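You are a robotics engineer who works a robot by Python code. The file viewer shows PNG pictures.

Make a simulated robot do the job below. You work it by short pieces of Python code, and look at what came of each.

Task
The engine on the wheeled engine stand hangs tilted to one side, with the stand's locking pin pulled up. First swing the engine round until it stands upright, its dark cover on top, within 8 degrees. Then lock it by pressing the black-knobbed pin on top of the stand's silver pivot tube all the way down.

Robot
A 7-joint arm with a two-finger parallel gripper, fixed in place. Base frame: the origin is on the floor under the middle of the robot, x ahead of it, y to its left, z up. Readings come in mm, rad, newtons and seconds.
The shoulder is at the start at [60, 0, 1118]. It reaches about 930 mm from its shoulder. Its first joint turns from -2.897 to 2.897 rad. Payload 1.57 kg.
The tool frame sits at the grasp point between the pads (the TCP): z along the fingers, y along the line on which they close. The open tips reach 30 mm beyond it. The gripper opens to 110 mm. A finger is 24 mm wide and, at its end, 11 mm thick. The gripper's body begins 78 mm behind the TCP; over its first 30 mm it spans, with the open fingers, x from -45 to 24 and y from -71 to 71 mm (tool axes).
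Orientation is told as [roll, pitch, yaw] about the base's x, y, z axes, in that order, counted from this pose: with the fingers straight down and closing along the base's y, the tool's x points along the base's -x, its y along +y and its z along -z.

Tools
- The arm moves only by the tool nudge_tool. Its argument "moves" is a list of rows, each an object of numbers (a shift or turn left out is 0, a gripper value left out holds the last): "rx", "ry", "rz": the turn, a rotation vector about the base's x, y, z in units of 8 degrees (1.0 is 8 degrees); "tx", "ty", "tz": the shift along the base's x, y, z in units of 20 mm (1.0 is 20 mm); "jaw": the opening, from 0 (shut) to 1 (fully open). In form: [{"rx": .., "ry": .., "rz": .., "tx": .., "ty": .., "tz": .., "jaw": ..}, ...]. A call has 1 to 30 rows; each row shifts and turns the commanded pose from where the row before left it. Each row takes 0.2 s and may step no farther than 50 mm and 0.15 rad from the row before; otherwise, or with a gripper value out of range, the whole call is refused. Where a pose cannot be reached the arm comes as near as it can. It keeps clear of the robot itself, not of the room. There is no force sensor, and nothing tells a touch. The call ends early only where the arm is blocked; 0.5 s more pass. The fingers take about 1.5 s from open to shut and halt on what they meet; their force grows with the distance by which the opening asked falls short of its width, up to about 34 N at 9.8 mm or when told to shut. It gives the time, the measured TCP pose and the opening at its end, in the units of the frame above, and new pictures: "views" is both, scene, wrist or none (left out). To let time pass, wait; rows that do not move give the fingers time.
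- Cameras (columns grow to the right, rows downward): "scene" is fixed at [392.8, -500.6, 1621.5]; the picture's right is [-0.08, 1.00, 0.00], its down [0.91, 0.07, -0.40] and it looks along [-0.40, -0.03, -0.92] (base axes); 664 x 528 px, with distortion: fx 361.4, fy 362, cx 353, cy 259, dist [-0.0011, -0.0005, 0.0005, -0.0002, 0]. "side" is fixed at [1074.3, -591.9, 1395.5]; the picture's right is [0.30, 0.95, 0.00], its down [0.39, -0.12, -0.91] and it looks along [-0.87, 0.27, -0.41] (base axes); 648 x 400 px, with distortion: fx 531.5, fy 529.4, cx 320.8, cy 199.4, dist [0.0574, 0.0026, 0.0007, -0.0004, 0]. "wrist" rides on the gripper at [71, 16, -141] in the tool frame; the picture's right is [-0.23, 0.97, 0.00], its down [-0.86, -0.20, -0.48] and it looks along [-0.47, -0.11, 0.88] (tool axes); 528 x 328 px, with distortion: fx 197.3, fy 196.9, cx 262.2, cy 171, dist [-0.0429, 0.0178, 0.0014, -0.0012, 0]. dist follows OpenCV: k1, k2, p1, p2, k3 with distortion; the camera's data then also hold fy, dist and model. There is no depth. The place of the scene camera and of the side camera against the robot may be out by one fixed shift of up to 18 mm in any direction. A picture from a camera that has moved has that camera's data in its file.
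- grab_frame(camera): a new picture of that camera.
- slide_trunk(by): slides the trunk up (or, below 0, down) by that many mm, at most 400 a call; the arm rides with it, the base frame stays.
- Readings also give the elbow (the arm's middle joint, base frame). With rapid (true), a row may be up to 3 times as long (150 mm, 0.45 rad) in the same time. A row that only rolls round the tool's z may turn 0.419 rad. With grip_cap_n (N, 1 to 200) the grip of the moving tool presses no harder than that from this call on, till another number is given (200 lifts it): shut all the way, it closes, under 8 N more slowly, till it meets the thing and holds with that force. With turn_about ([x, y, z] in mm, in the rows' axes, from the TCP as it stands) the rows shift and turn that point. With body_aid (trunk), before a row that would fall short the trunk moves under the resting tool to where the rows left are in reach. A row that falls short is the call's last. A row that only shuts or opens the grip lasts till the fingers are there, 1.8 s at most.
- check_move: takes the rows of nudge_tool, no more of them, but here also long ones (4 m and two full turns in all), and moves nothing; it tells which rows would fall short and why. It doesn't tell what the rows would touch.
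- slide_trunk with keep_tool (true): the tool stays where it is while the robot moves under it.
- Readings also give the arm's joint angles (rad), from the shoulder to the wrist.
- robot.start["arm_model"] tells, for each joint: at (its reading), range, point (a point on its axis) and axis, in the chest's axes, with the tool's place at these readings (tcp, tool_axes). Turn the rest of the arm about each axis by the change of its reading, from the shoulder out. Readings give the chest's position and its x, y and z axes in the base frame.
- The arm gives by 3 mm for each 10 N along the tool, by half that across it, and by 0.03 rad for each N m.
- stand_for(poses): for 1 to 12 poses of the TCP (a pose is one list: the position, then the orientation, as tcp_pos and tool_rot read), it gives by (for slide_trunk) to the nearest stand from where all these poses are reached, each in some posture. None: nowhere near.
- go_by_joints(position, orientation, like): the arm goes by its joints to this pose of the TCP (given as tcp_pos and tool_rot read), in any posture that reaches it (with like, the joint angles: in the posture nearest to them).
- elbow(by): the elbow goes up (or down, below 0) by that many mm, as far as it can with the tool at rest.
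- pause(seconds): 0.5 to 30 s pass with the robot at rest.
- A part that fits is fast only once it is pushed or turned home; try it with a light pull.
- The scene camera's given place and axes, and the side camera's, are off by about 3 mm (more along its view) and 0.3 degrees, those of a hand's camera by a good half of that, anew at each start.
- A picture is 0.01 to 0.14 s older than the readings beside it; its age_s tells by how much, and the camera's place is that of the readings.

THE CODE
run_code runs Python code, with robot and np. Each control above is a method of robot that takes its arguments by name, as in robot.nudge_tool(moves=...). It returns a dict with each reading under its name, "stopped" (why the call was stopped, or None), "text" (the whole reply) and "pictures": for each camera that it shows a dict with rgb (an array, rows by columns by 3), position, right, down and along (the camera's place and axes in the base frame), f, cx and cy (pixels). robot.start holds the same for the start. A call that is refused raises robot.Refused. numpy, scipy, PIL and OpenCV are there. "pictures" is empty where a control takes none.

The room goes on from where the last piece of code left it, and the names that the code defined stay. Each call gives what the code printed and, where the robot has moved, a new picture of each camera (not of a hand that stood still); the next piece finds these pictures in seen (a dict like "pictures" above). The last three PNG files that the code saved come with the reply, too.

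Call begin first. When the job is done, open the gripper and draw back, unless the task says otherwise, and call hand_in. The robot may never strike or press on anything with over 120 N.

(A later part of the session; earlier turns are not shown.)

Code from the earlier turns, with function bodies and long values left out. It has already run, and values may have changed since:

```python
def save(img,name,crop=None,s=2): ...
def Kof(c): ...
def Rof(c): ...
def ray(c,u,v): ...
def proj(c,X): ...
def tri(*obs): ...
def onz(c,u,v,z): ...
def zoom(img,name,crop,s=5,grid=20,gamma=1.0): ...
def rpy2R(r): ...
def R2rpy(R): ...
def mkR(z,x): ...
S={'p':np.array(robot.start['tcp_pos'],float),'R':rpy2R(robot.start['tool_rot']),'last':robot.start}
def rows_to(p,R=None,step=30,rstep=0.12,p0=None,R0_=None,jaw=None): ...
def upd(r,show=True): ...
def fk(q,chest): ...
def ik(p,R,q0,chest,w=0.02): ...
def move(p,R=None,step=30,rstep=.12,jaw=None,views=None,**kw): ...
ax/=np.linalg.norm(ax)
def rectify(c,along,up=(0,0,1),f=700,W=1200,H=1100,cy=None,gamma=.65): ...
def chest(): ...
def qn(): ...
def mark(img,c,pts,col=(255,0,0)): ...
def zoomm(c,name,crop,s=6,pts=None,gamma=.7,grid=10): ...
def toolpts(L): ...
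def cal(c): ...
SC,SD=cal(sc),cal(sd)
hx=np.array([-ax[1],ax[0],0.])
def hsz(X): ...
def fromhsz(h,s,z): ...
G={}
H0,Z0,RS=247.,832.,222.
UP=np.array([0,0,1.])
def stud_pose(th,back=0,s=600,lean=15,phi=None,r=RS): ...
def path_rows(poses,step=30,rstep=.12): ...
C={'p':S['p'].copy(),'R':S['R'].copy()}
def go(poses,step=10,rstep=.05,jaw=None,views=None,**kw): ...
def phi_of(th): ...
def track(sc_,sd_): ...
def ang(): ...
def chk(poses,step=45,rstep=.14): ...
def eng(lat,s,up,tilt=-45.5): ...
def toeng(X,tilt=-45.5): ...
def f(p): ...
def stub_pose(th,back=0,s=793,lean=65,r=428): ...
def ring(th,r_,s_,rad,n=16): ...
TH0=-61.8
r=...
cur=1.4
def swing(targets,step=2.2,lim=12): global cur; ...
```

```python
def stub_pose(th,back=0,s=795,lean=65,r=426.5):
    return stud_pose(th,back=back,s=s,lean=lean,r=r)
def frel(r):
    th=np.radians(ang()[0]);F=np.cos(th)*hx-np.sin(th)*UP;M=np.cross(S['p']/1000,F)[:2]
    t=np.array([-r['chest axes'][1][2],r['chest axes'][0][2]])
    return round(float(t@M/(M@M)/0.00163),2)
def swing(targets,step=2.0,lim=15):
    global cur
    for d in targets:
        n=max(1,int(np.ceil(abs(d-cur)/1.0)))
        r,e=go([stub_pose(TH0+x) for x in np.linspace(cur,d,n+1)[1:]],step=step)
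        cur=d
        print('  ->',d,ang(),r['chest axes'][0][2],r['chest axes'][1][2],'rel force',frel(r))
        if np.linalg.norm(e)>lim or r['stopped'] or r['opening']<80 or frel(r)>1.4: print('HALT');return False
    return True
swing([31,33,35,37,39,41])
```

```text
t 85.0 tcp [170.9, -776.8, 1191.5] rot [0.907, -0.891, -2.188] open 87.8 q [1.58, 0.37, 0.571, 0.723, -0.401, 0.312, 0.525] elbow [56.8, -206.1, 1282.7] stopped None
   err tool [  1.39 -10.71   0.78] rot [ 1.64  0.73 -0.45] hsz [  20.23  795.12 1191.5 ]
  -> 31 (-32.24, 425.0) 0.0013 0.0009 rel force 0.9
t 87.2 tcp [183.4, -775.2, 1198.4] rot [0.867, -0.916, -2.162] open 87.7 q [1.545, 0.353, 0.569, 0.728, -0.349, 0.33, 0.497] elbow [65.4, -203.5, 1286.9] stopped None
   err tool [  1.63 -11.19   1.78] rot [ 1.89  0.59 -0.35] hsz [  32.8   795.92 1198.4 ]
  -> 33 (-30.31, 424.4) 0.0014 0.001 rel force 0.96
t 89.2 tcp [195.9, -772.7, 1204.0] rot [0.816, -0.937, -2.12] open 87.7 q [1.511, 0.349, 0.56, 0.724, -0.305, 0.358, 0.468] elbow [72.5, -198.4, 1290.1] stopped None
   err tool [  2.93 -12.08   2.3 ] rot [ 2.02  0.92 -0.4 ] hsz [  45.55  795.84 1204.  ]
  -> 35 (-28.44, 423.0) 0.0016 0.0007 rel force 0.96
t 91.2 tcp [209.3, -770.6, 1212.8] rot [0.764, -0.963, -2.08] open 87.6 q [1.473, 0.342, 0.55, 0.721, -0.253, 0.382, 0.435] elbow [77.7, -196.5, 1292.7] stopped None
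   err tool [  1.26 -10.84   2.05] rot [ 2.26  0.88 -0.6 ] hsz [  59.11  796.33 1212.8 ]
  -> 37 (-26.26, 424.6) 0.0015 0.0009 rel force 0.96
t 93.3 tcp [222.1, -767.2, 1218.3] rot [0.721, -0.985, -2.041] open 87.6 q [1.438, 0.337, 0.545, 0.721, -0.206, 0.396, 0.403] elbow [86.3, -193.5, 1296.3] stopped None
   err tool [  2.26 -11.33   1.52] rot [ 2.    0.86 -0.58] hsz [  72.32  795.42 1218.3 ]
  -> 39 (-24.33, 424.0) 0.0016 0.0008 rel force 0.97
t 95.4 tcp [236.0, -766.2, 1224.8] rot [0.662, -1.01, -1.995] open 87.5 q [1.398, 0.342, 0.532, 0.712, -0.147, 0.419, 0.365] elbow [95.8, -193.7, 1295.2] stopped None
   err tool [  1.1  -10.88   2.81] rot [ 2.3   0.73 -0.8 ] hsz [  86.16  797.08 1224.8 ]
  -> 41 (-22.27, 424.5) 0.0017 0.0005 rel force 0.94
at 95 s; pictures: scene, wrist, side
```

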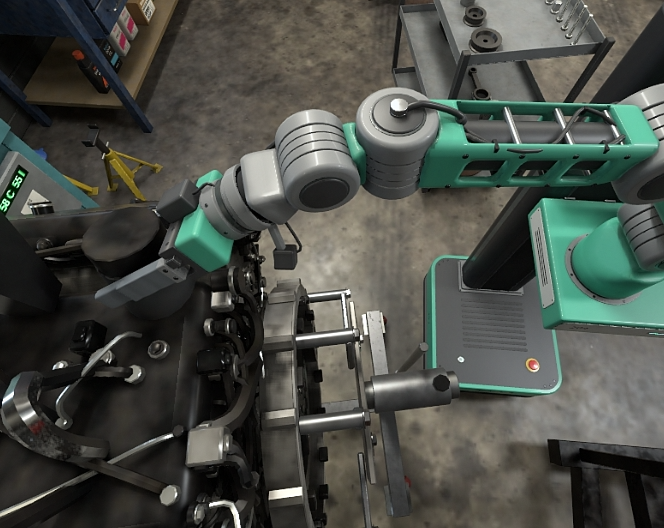

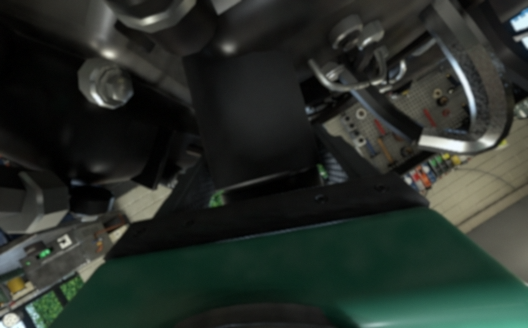

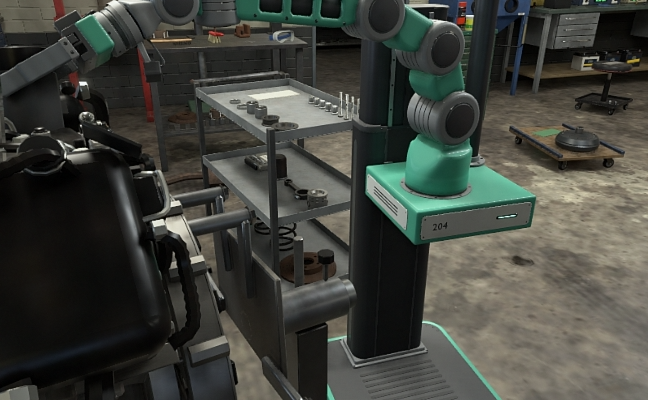

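```python
def studs(tilt):
    t0=-45.5
    return np.array([eng(*toeng(G[k],t0),tilt=tilt) for k in ('A_end','B_end','ptop','pleft','pright','C_end')])
def showtilt(tilt):
    pics=robot.grab_frame(camera='scene')['pictures'];a=cal(pics['scene'])
    b=cal(robot.grab_frame(camera='side')['pictures']['side'])
    zoomm(a,'a.png',(280,270,470,510),s=6,pts=studs(tilt))
    zoomm(b,'b.png',(170,170,370,400),s=6,pts=studs(tilt))
    return a,b
a_,b_=showtilt(-5.7)
```

```text
at 95 s; pictures: a.png, b.png
```

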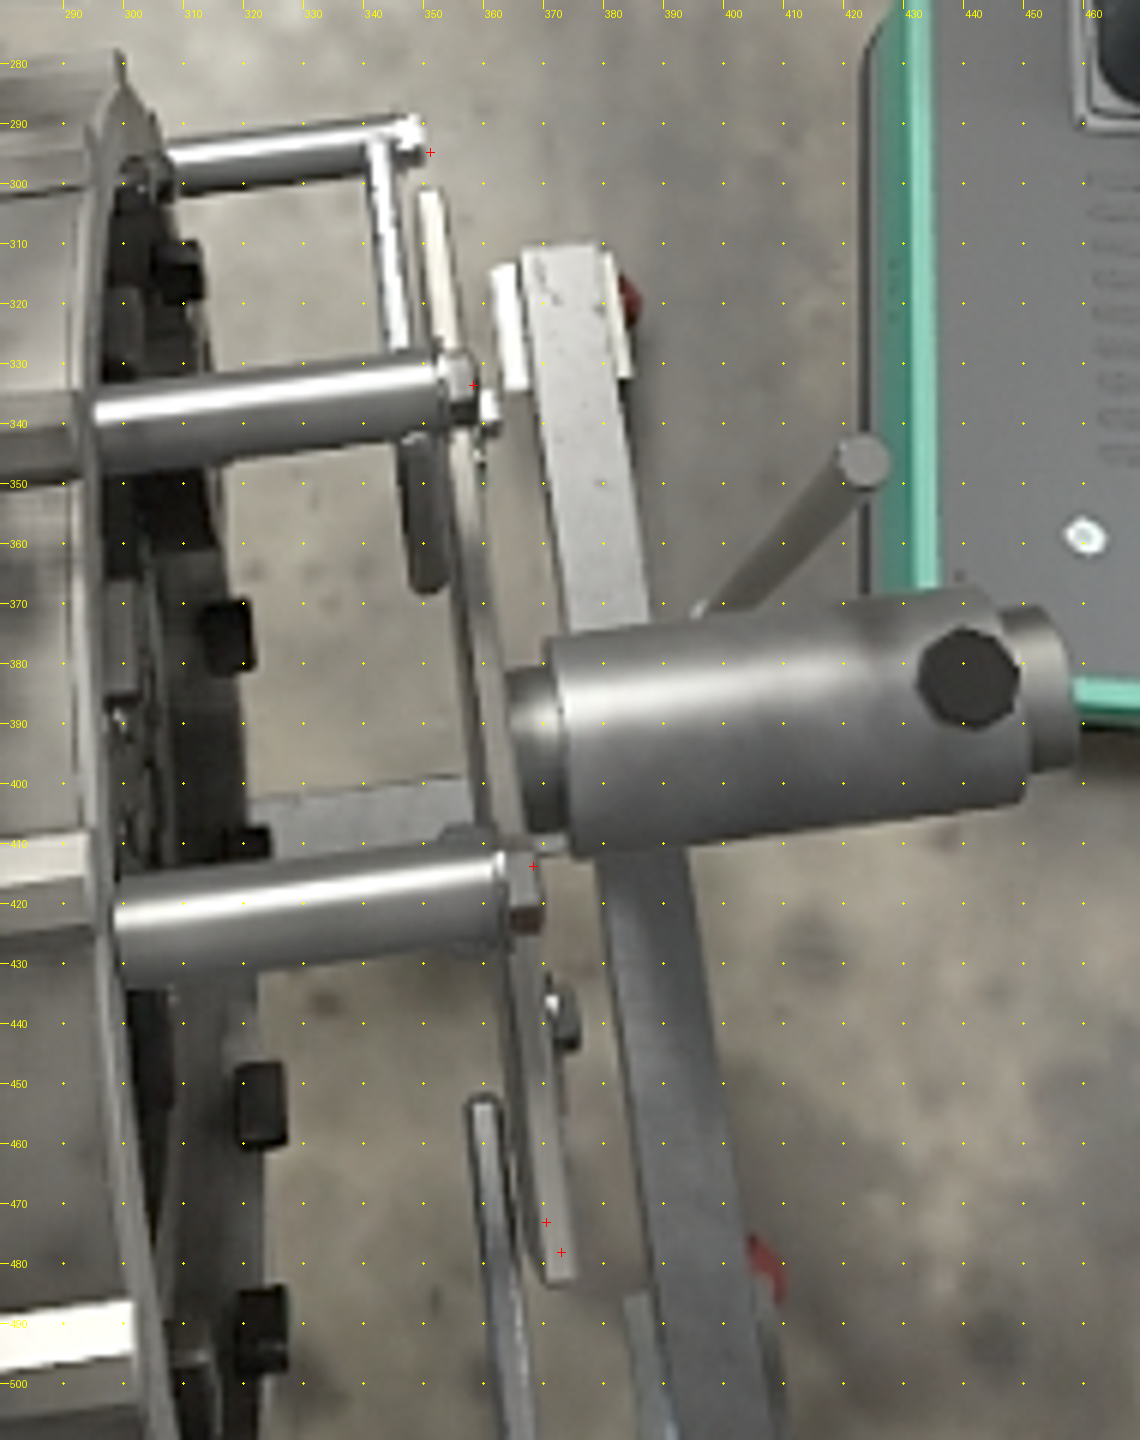

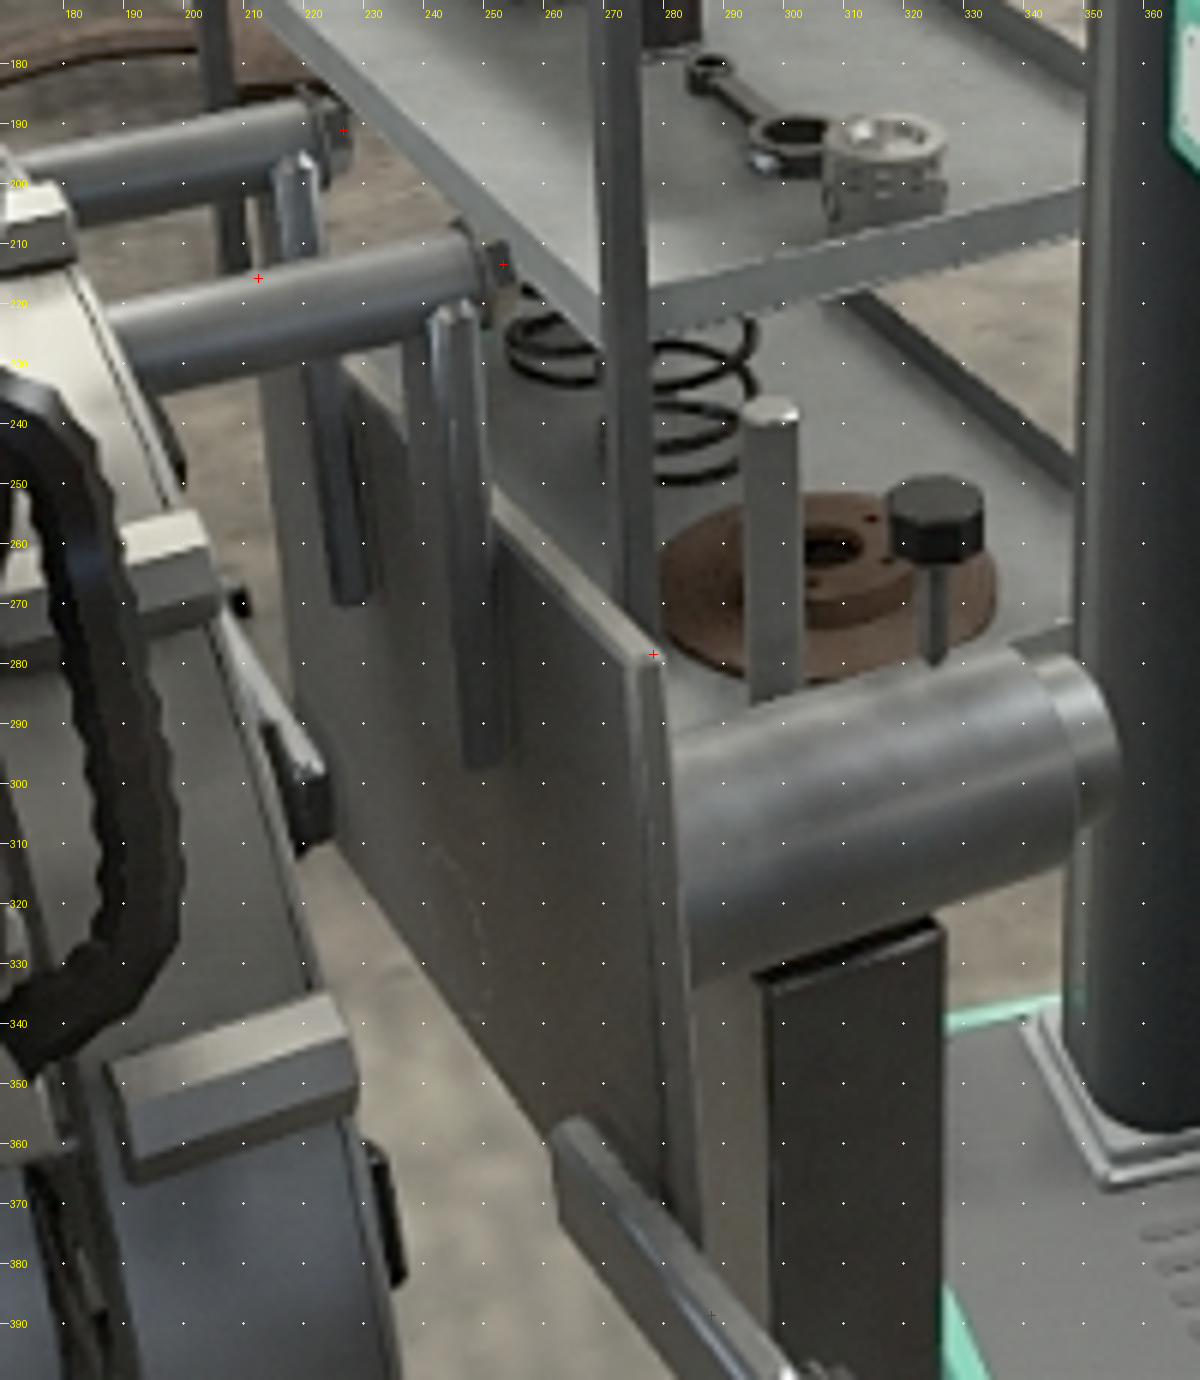

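```python
A_=tri((a_,367.5,418),(b_,252,215.5));B_=tri((a_,357,334),(b_,225.5,192));T_=tri((a_,373,483),(b_,277,279.5));Lf=tri((a_,351,301),(b_,213,217))
for n,(X,e) in zip('ABTL',(A_,B_,T_,Lf)): 
    h=hsz(X);print(n,h,e,np.degrees(np.arctan2(h[0]-H0,h[2]-Z0)),np.hypot(h[0]-H0,h[2]-Z0))
d=hsz(A_[0])-hsz(B_[0]);print('AB slope',np.degrees(np.arctan2(d[2],d[0])))
d=hsz(T_[0])-hsz(Lf[0]);print('plate slope',np.degrees(np.arctan2(d[2],d[0])))
for n,o in dict(A=((SC,355,317),(SD,220,192.5)),B=((SC,349.5,286),(SD,209,217)),T=((SC,362.5,386),(SD,240,211.5))).items():
    h=hsz(tri(*o)[0]);print(n,h,np.degrees(np.arctan2(h[0]-H0,h[2]-Z0)),np.hypot(h[0]-H0,h[2]-Z0))
```

```text
A [ 288.34  551.13 1049.81] [1.1, 1.1] 10.746727331923795 221.69404201654783
B [ 166.48  550.53 1039.57] [0.0, 0.0] -21.20163972528892 222.64289972780603
T [376.06 552.71 992.3 ] [1.6, 1.6] 38.839340105856785 205.79667513628382
L [ 87.38 552.16 960.27] [0.5, 0.5] -51.214318869765066 204.7679559025205
AB slope 4.800045005250458
plate slope 6.330916186792952
A [ 135.59  550.25 1026.74] -29.773921526139492 224.3545960846756
B [ 52.44 550.62 944.71] -59.9150766984676 224.85060479762416
T [ 243.91  552.96 1037.82] -0.8598763821581537 205.841747292234
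at 95 s; pictures: none, as the robot has not moved
```

```python
ok=swing([43,45,46.6])
if ok:
    r,e=go([stub_pose(ang()[0]+0.1)],step=2.5);print(ang(),frel(r))
a_,b_=showtilt(0)
```

```text
t 97.4 tcp [250.0, -762.6, 1228.4] rot [0.604, -1.026, -1.942] open 87.5 q [1.361, 0.353, 0.517, 0.7, -0.098, 0.445, 0.33] elbow [102.0, -193.9, 1295.8] stopped None
   err tool [  3.17 -10.86   2.81] rot [ 2.16  0.99 -0.82] hsz [ 100.58  796.2  1228.4 ]
  -> 43 (-20.27, 422.6) 0.0018 0.0005 rel force 0.98
t 99.4 tcp [261.8, -760.2, 1233.5] rot [0.552, -1.047, -1.901] open 87.5 q [1.323, 0.356, 0.51, 0.693, -0.038, 0.454, 0.293] elbow [109.3, -193.8, 1294.2] stopped None
   err tool [  2.53 -12.59   2.38] rot [ 2.25  0.69 -0.69] hsz [ 112.63  796.09 1233.5 ]
  -> 45 (-18.5, 423.4) 0.0019 0.0006 rel force 1.05
t 101.2 tcp [274.8, -758.5, 1238.2] rot [0.494, -1.059, -1.848] open 87.2 q [1.29, 0.372, 0.492, 0.679, 0.007, 0.475, 0.258] elbow [114.6, -194.6, 1295.9] stopped None
   err tool [  1.66 -10.54   2.86] rot [ 2.24  0.9  -0.89] hsz [ 125.71  796.89 1238.2 ]
  -> 46.6 (-16.63, 423.9) 0.0019 0.0006 rel force 1.04
t 102.6 tcp [274.6, -758.1, 1238.7] rot [0.525, -1.059, -1.863] open 87.9 q [1.307, 0.365, 0.497, 0.684, -0.028, 0.461, 0.274] elbow [112.9, -190.7, 1294.4] stopped None
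   err tool [ 1.26 -0.68  2.2 ] rot [ 1.78  0.68 -1.72] hsz [ 125.59  796.46 1238.7 ]
(-16.62, 424.4) 0.2
at 103 s; pictures: scene, wrist, side, a.png, b.png
```

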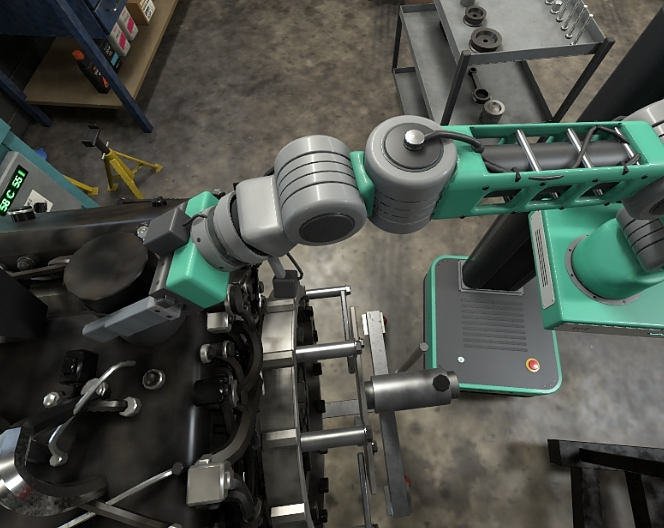

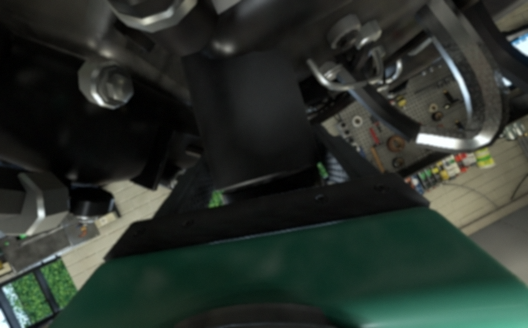

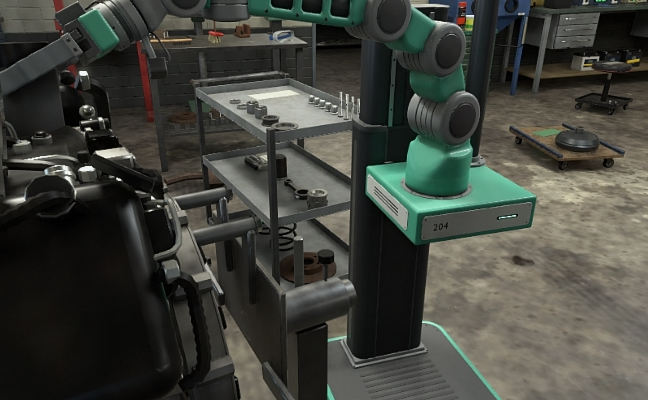

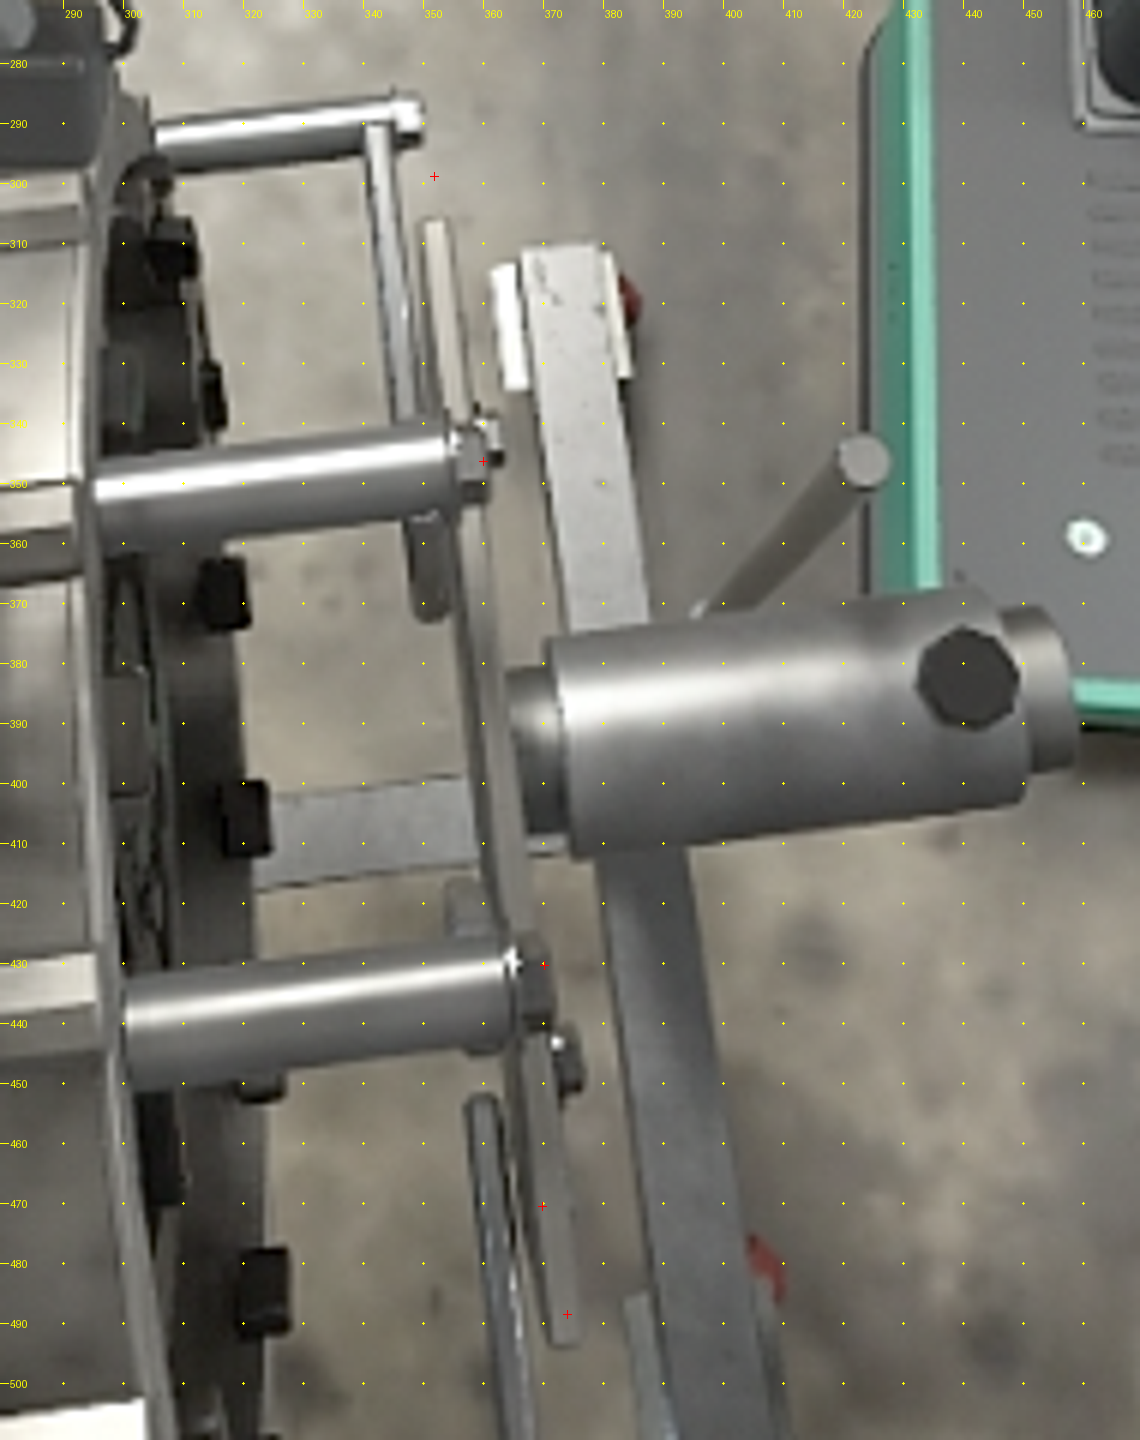

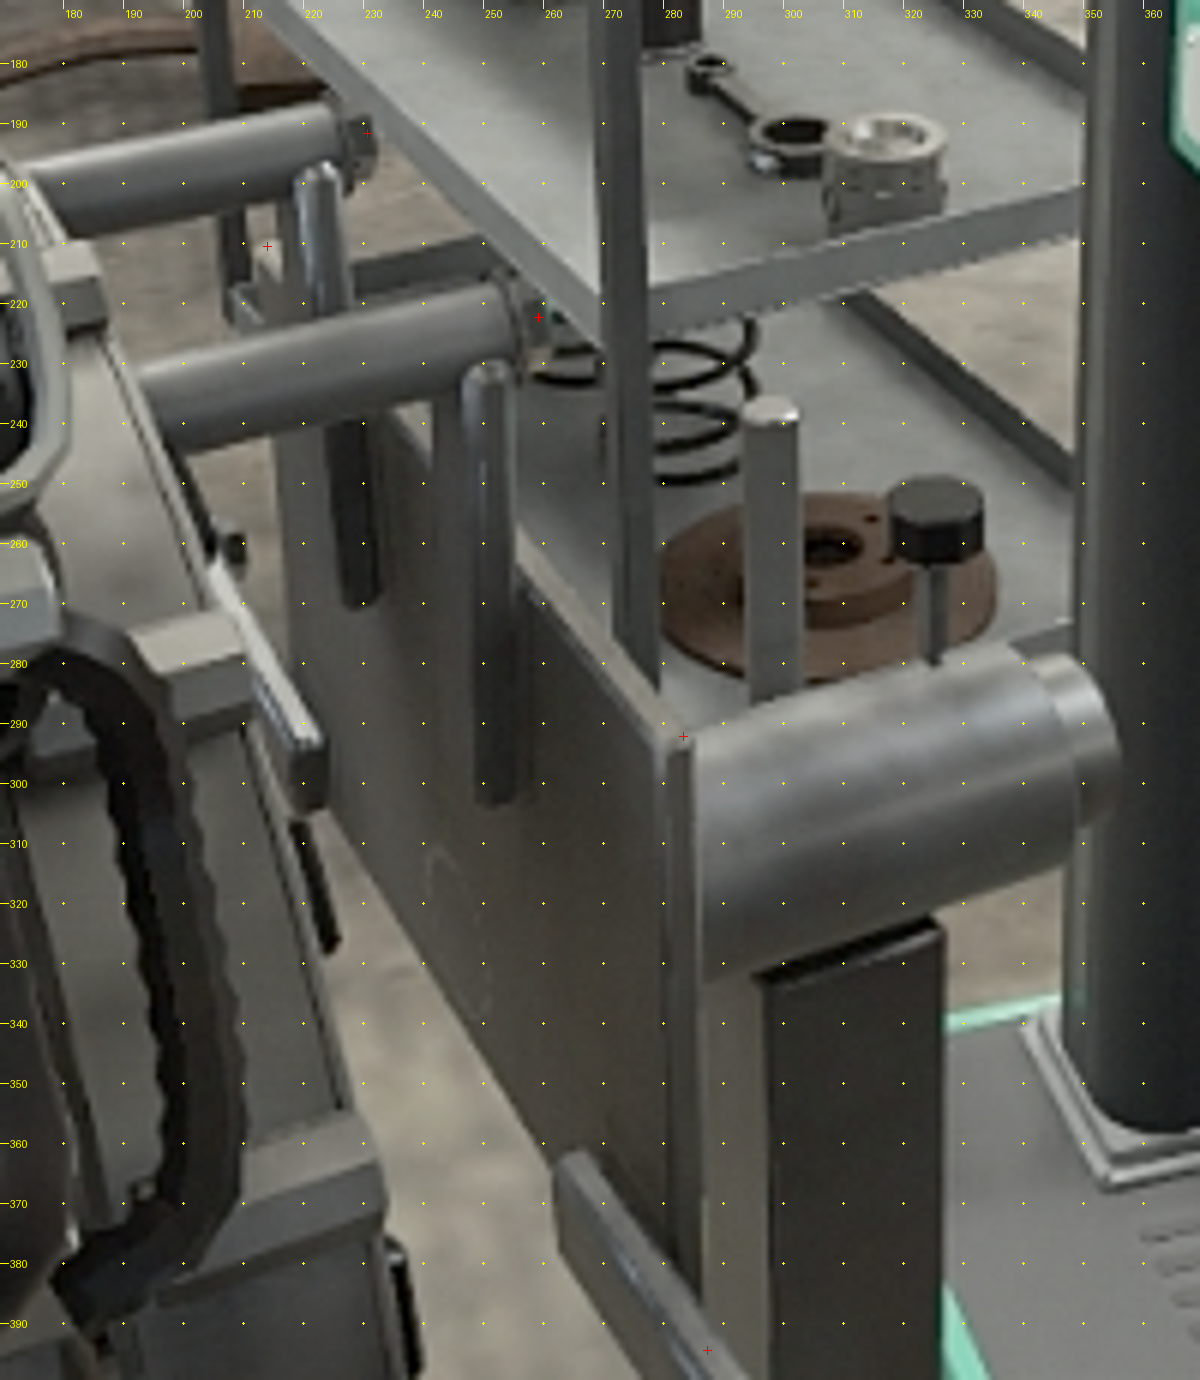

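```python
A_=tri((a_,369.5,433.5),(b_,258,224));B_=tri((a_,358.5,346.5),(b_,229.5,193.5));T_=tri((a_,373.5,494),(b_,282,293));Lf=tri((a_,351.7,306),(b_,213.5,210))
for n,(X,e) in zip('ABTL',(A_,B_,T_,Lf)): 
    h=hsz(X);print(n,h,e,np.degrees(np.arctan2(h[0]-H0,h[2]-Z0)),np.hypot(h[0]-H0,h[2]-Z0))
d=hsz(A_[0])-hsz(B_[0]);print('AB slope',np.degrees(np.arctan2(d[2],d[0])))
d=hsz(T_[0])-hsz(Lf[0]);print('plate slope',np.degrees(np.arctan2(d[2],d[0])))
```

```text
A [ 308.56  550.58 1045.05] [0.9, 0.9] 16.116663250868566 221.76885039714327
B [ 187.02  550.64 1044.88] [0.1, 0.1] -15.73605396308262 221.1657644759905
T [391.88 553.23 980.34] [1.3, 1.3] 44.32378246136788 207.34780011887082
L [102.82 553.45 981.09] [1.5, 1.5] -44.04035605760833 207.398283335376
AB slope 0.0830796251741235
plate slope -0.14888930473077747
at 103 s; pictures: none, as the robot has not moved
```

```python
r=upd(robot.nudge_tool(moves=[{'jaw':0.97}]))
thE=-16.6
r,e=go([stub_pose(thE,back=40)],step=6)
if np.linalg.norm(e)<6:
    r,e=go([stub_pose(thE,back=170)],step=15)
```

```text
t 103.4 tcp [276.2, -759.1, 1242.0] rot [0.592, -1.054, -1.908] open 107.1 q [1.319, 0.365, 0.497, 0.682, -0.07, 0.447, 0.309] elbow [110.5, -194.0, 1294.6] stopped None
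t 105.3 tcp [265.4, -724.4, 1259.1] rot [0.599, -1.054, -1.91] open 107.1 q [1.328, 0.183, 0.565, 0.819, -0.08, 0.424, 0.309] elbow [99.6, -156.3, 1319.1] stopped None
   err tool [-2.42  3.15  2.05] rot [-0.08  0.23 -0.51] hsz [ 122.96  761.63 1259.1 ]
t 107.6 tcp [224.8, -612.1, 1313.2] rot [0.599, -1.054, -1.91] open 107.1 q [1.361, -0.291, 0.648, 1.173, -0.117, 0.459, 0.314] elbow [68.9, -42.7, 1358.4] stopped None
   err tool [-4.35  0.85  0.98] rot [-0.08  0.23 -0.51] hsz [ 104.43  643.66 1313.2 ]
at 108 s; pictures: scene, wrist, side
```

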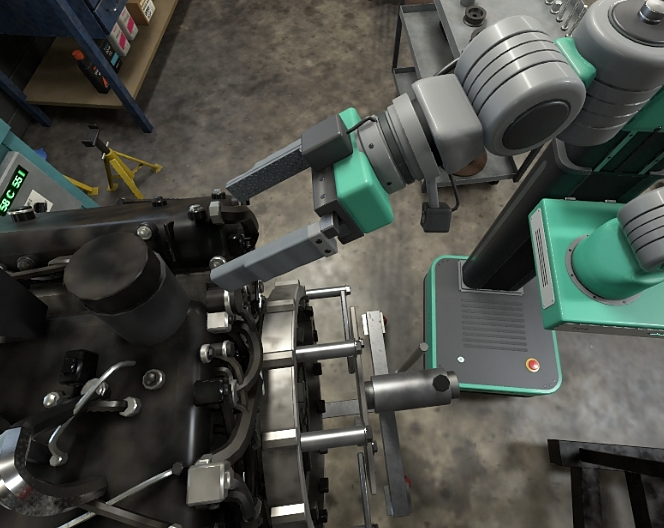

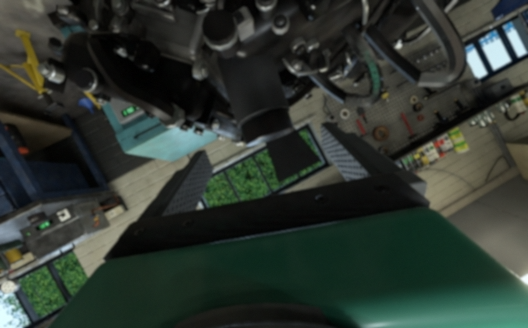

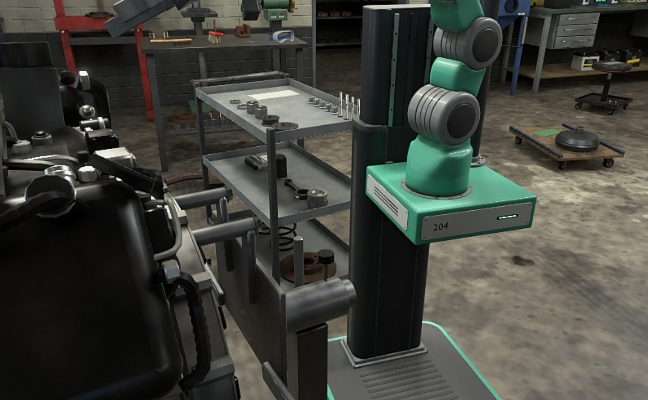

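```python
C['p']=S['p'].copy();C['R']=S['R'].copy()
KN=G['knob'].copy()
Rd=mkR((0,0,-1),-ax)
pv=[(np.array([290,-470,1260.]),mkR((0.1,-.35,-.93),-ax)),(KN+[0,0,190],Rd)]
if chk(pv+[(KN+[0,0,-10],Rd)]):
    r,e=go(pv,step=22,rstep=.07)
    print(fk(qn(),chest())[0])
```

```text
every row is in reach
t 112.3 tcp [322.1, -355.3, 1116.0] rot [-0.005, -0.009, -1.381] open 107.1 q [0.843, -0.278, 0.899, 0.958, 0.52, 1.557, 0.017] elbow [111.0, -61.7, 1325.4] stopped None
   err tool [-2.03  1.55  1.46] rot [ 0.29 -0.52  0.08] hsz [ 248.74  410.02 1116.  ]
[[  59.1    -0.9   904.5 ]
 [  59.1    -0.9  1068.6 ]
 [  30.55   31.19 1218.99]
 [ 111.14  -59.23 1324.59]
 [ 306.26 -278.2  1359.25]
 [ 322.11 -353.76 1358.69]
 [ 321.95 -354.26 1288.69]
 [ 321.47 -355.5  1115.7 ]]
at 112 s; pictures: scene, wrist, side
```

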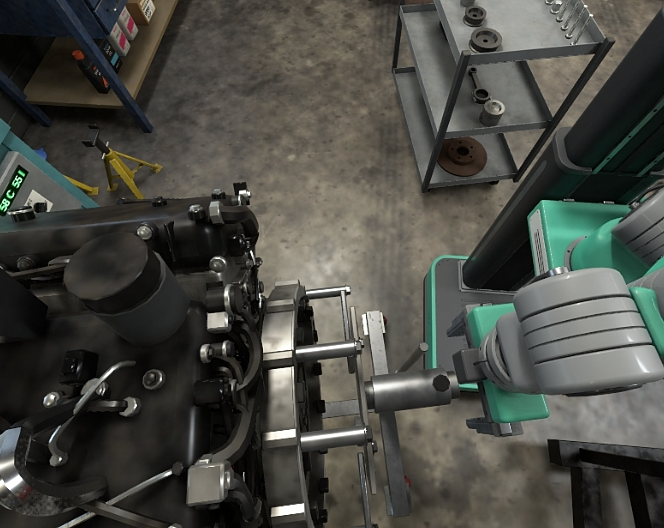

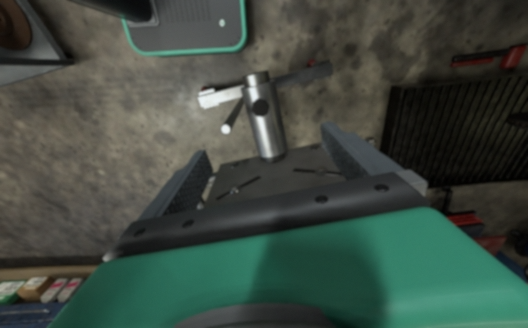

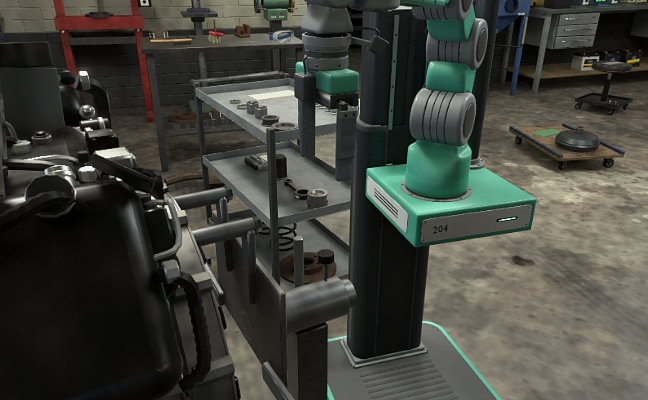

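```python
WK0=seen['wrist']
r,e=go([(KN+[0,0,70],Rd)],step=15,views='wrist')
WK1=r['pictures']['wrist']
kr=np.array([KN+14*np.array([np.cos(a),np.sin(a),0]) for a in np.linspace(0,6.28,12)]+[KN])
zoomm(WK1,'a.png',(200,70,330,190),s=8,pts=kr)
r=upd(robot.nudge_tool(moves=[{'jaw':0.0}]))
sdn=cal(robot.grab_frame(camera='side')['pictures']['side'])
zoomm(sdn,'b.png',(280,170,380,320),s=8,pts=np.vstack([kr,toolpts([(x,y,30) for x in(-12,12) for y in(-11,11)]),[KN-[0,0,z] for z in (10,20,30,40,50,60,70)]]))
```

```text
t 115.2 tcp [321.7, -353.9, 995.9] rot [-0.005, -0.009, -1.381] open 107.1 q [0.757, -0.208, 1.616, 0.161, 1.414, 1.564, -0.789] elbow [154.2, -85.7, 1202.6] stopped None
   err tool [-0.58  1.42  1.56] rot [ 0.29 -0.52  0.08] hsz [248.62 408.57 995.9 ]
t 117.0 tcp [321.6, -354.1, 995.7] rot [-0.005, -0.009, -1.381] open 0.3 q [0.757, -0.206, 1.616, 0.159, 1.414, 1.564, -0.791] elbow [150.9, -86.4, 1205.2] stopped None
at 117 s; pictures: scene, wrist, side, a.png, b.png
```

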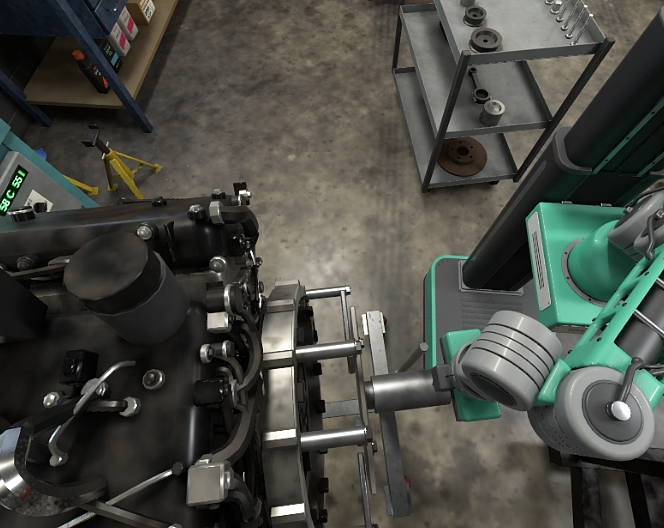

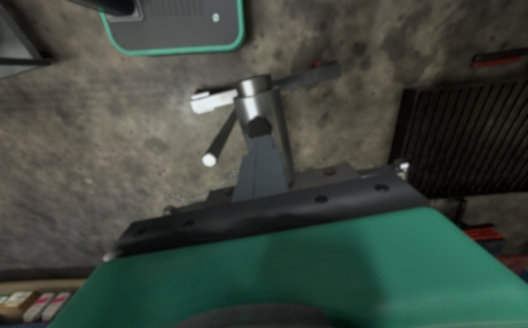

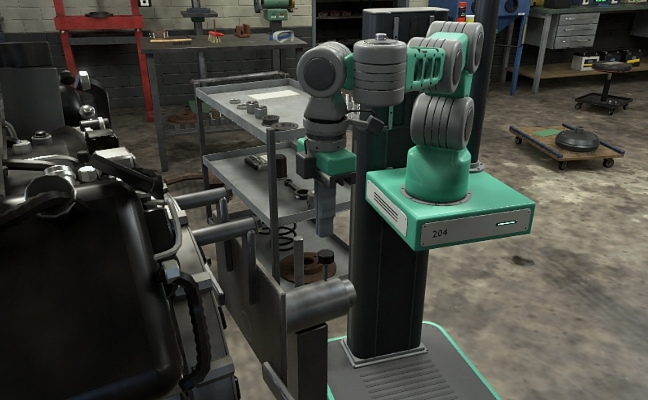

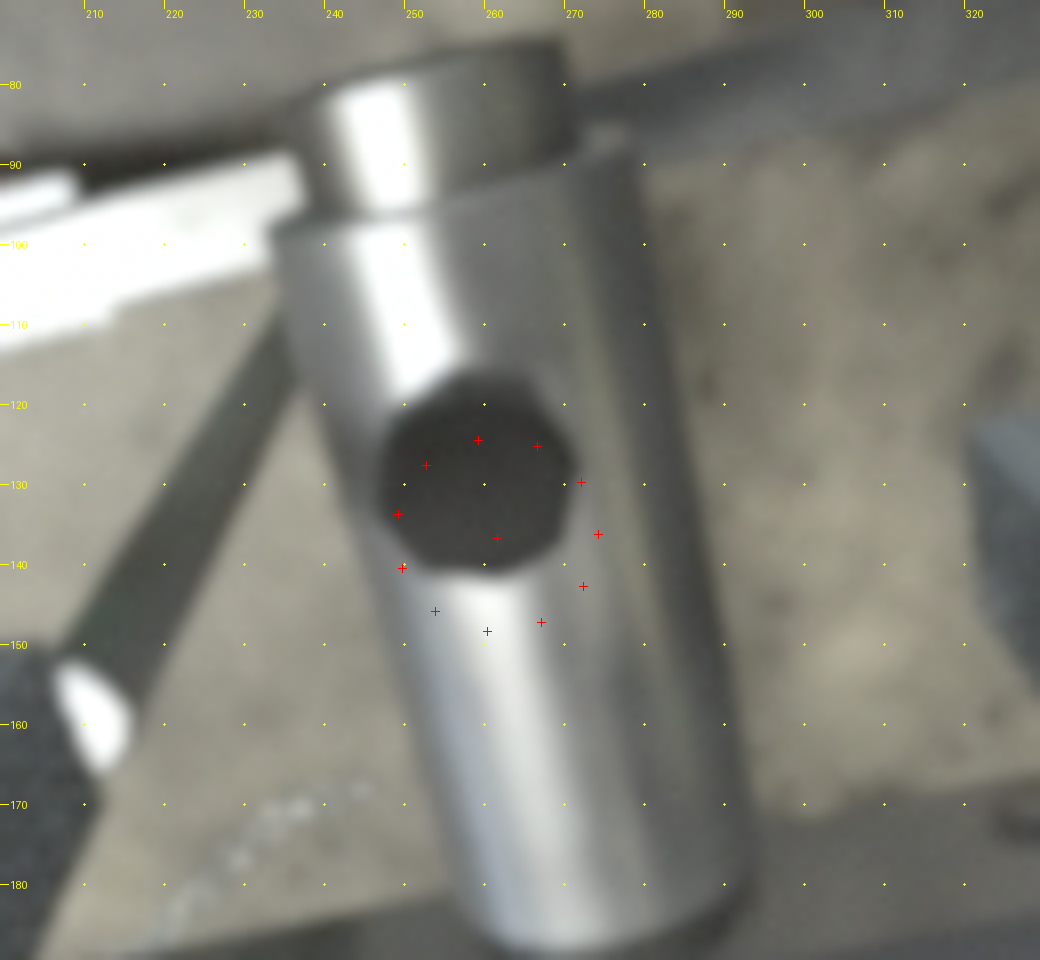

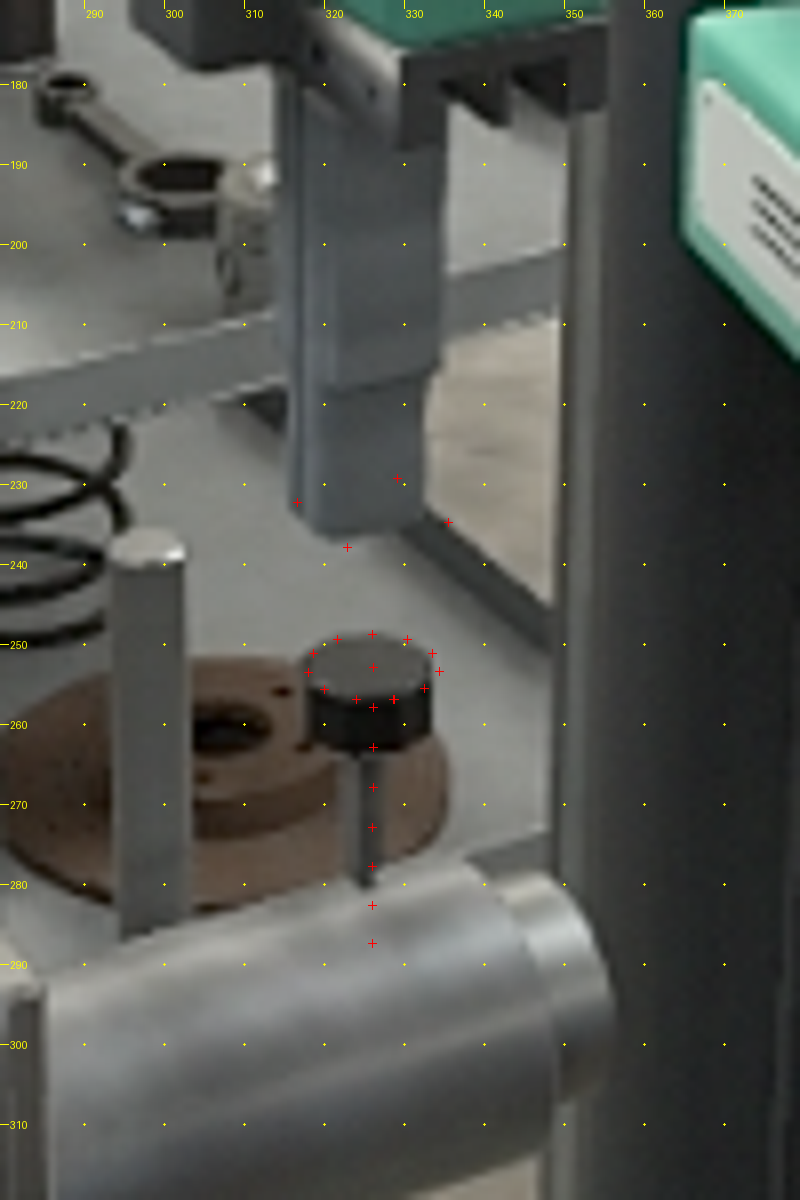

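```python
print(tri((WK1,259,130),(WK0,260.5,107.5),(SC,441,383),(SD,325.5,253)), KN)
print(onz(WK1,259,130,927),onz(WK0,260.5,107.5,927))
r=upd(robot.slide_trunk(by=-130,keep_tool=True));print(r['text'])
C['p']=S['p'].copy();C['R']=S['R'].copy()
KT=KN+np.array([-0.5,4,0])
chk([(KT+[0,0,50],Rd),(KT+[0,0,-25],Rd)],step=10)
```

```text
(array([ 318.33, -349.95,  923.08]), [2.9, 3.2, 2.3, 4.6]) [ 320.19 -353.6   927.46]
[ 317.59 -345.91  927.  ] [ 320.04 -346.44  927.  ]
t 118.8 tcp [321.3, -355.6, 996.6] rot [-0.005, -0.009, -1.381] open 0.3 q [0.757, -0.208, 1.611, 0.164, 1.412, 1.564, -0.789] elbow [151.2, -89.6, 1201.5] stopped None
t: 118.8
tcp_pos: [321.3, -355.6, 996.6]
tool_rot: [-0.005, -0.009, -1.381]
opening: 0.3
joint angles: [0.757, -0.208, 1.611, 0.164, 1.412, 1.564, -0.789]
elbow: [151.2, -89.6, 1201.5]
out of reach, approached as far as the arm can: row 1
trunk travel left (down, up): [-467.0, 123.0]
chest position: [1.2, -1.1, 1059.5]
chest axes: [[1.0, 0.0, 0.0], [0.0, 1.0, 0.0], [0.0, 0.0, 1.0]]
would fall short: row 3, 4, 5, 6, 7, 9, 10, 11 (row 3: joint 3, 5 at its end (1 is at the shoulder); short by 6.0 mm and 0.0 rad; another posture of the arm reaches the last pose; with body_aid the robot looks for a place from which the rows are in reach)
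at 119 s; pictures: scene, wrist, side
```

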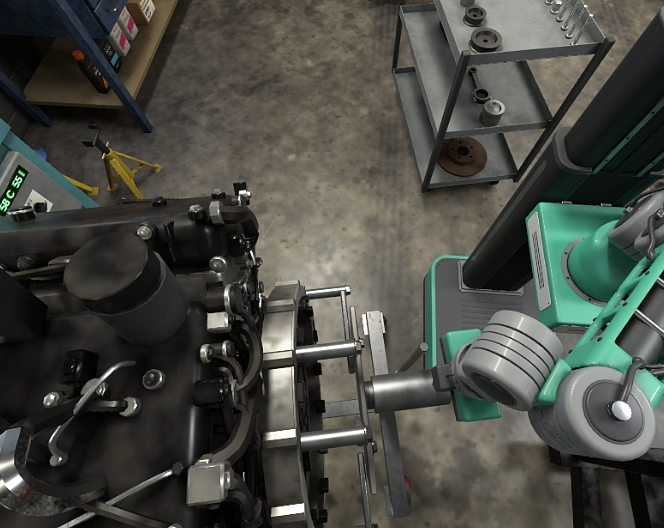

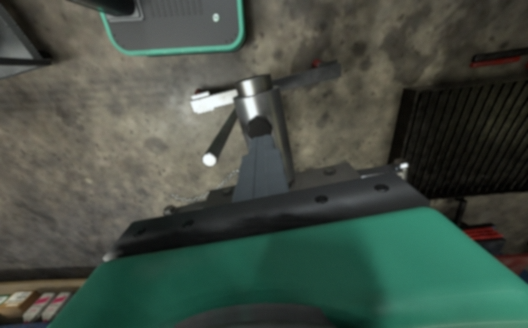

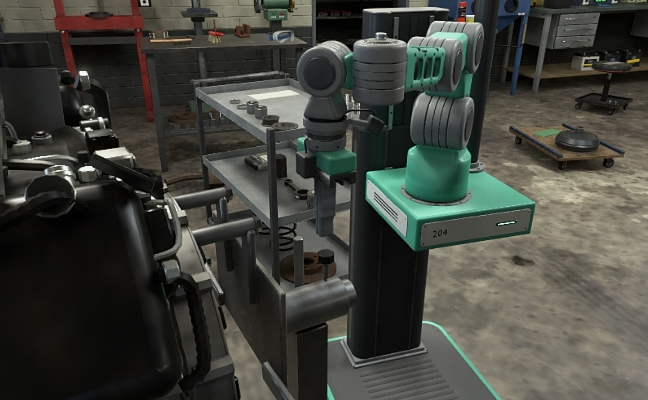

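```python
pv=[(KT+[0,0,270],Rd)]
if chk(pv,step=20):
    r,e=go(pv,step=20)
    print(fk(qn(),chest())[0])
```

```text
every row is in reach
t 121.8 tcp [321.3, -348.9, 1198.5] rot [0.005, 0.0, -1.381] open 0.3 q [0.922, -0.093, 0.415, 1.154, 0.058, 1.662, 0.4] elbow [103.2, -58.5, 1370.0] stopped None
   err tool [ 0.39  1.71 -1.04] rot [-0.29 -0.    0.08] hsz [ 249.17  403.58 1198.5 ]
[[  60.      0.    913.1 ]
 [  60.      0.   1077.2 ]
 [  51.23   11.62 1232.93]
 [ 102.39  -55.81 1369.51]
 [ 276.52 -285.42 1434.15]
 [ 319.26 -349.31 1441.43]
 [ 319.73 -349.27 1371.43]
 [ 320.82 -349.19 1198.44]]
at 122 s; pictures: scene, wrist, side
```

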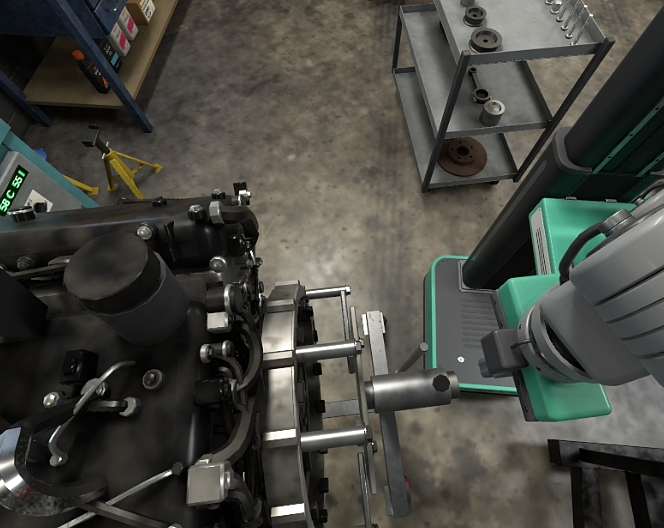

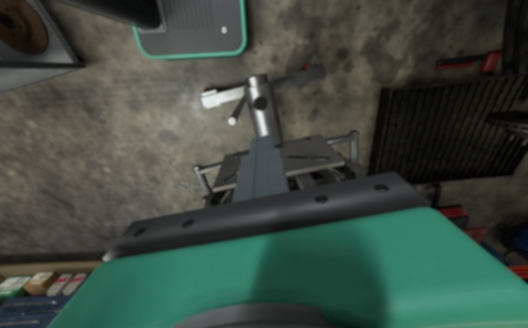

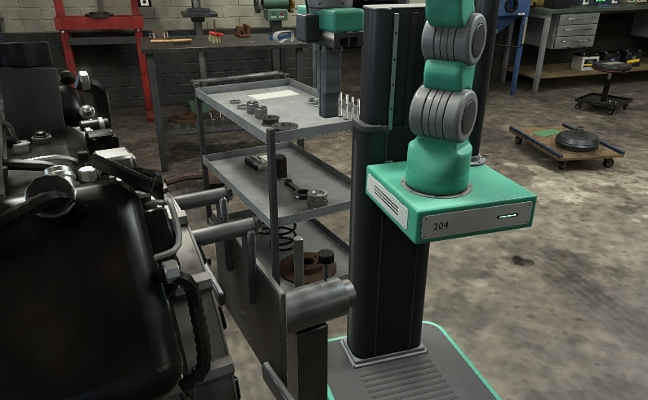

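```python
r=upd(robot.slide_trunk(by=-200));print(r['chest position'])
C['p']=S['p'].copy();C['R']=S['R'].copy()
if chk([(KT+[0,0,42],Rd),(KT+[0,0,-25],Rd)],step=10):
    r,e=go([(KT+[0,0,42],Rd)],step=6)
def look_pin():
    global sdn,wn
    sdn=cal(robot.grab_frame(camera='side')['pictures']['side'])
    wn=robot.grab_frame(camera='wrist')['pictures']['wrist']
    zoomm(sdn,'b.png',(285,210,375,320),s=9)
    zoomm(wn,'a.png',(210,80,320,200),s=7)
look_pin()
```

```text
t 124.8 tcp [320.4, -350.3, 999.6] rot [0.007, 0.002, -1.378] open 0.3 q [0.922, -0.098, 0.426, 1.155, 0.065, 1.658, 0.393] elbow [102.0, -54.9, 1171.4] stopped None
[-0.3, -0.2, 879.3]
every row is in reach
t 126.5 tcp [320.2, -348.0, 967.7] rot [-0.002, 0.001, -1.38] open 0.3 q [0.939, -0.134, 0.471, 1.223, -0.056, 1.585, 0.497] elbow [99.7, -50.1, 1170.1] stopped None
   err tool [1.48 0.8  1.76] rot [0.11 0.06 0.02] hsz [248.26 402.49 967.7 ]
at 126 s; pictures: scene, wrist, side, b.png, a.png
```

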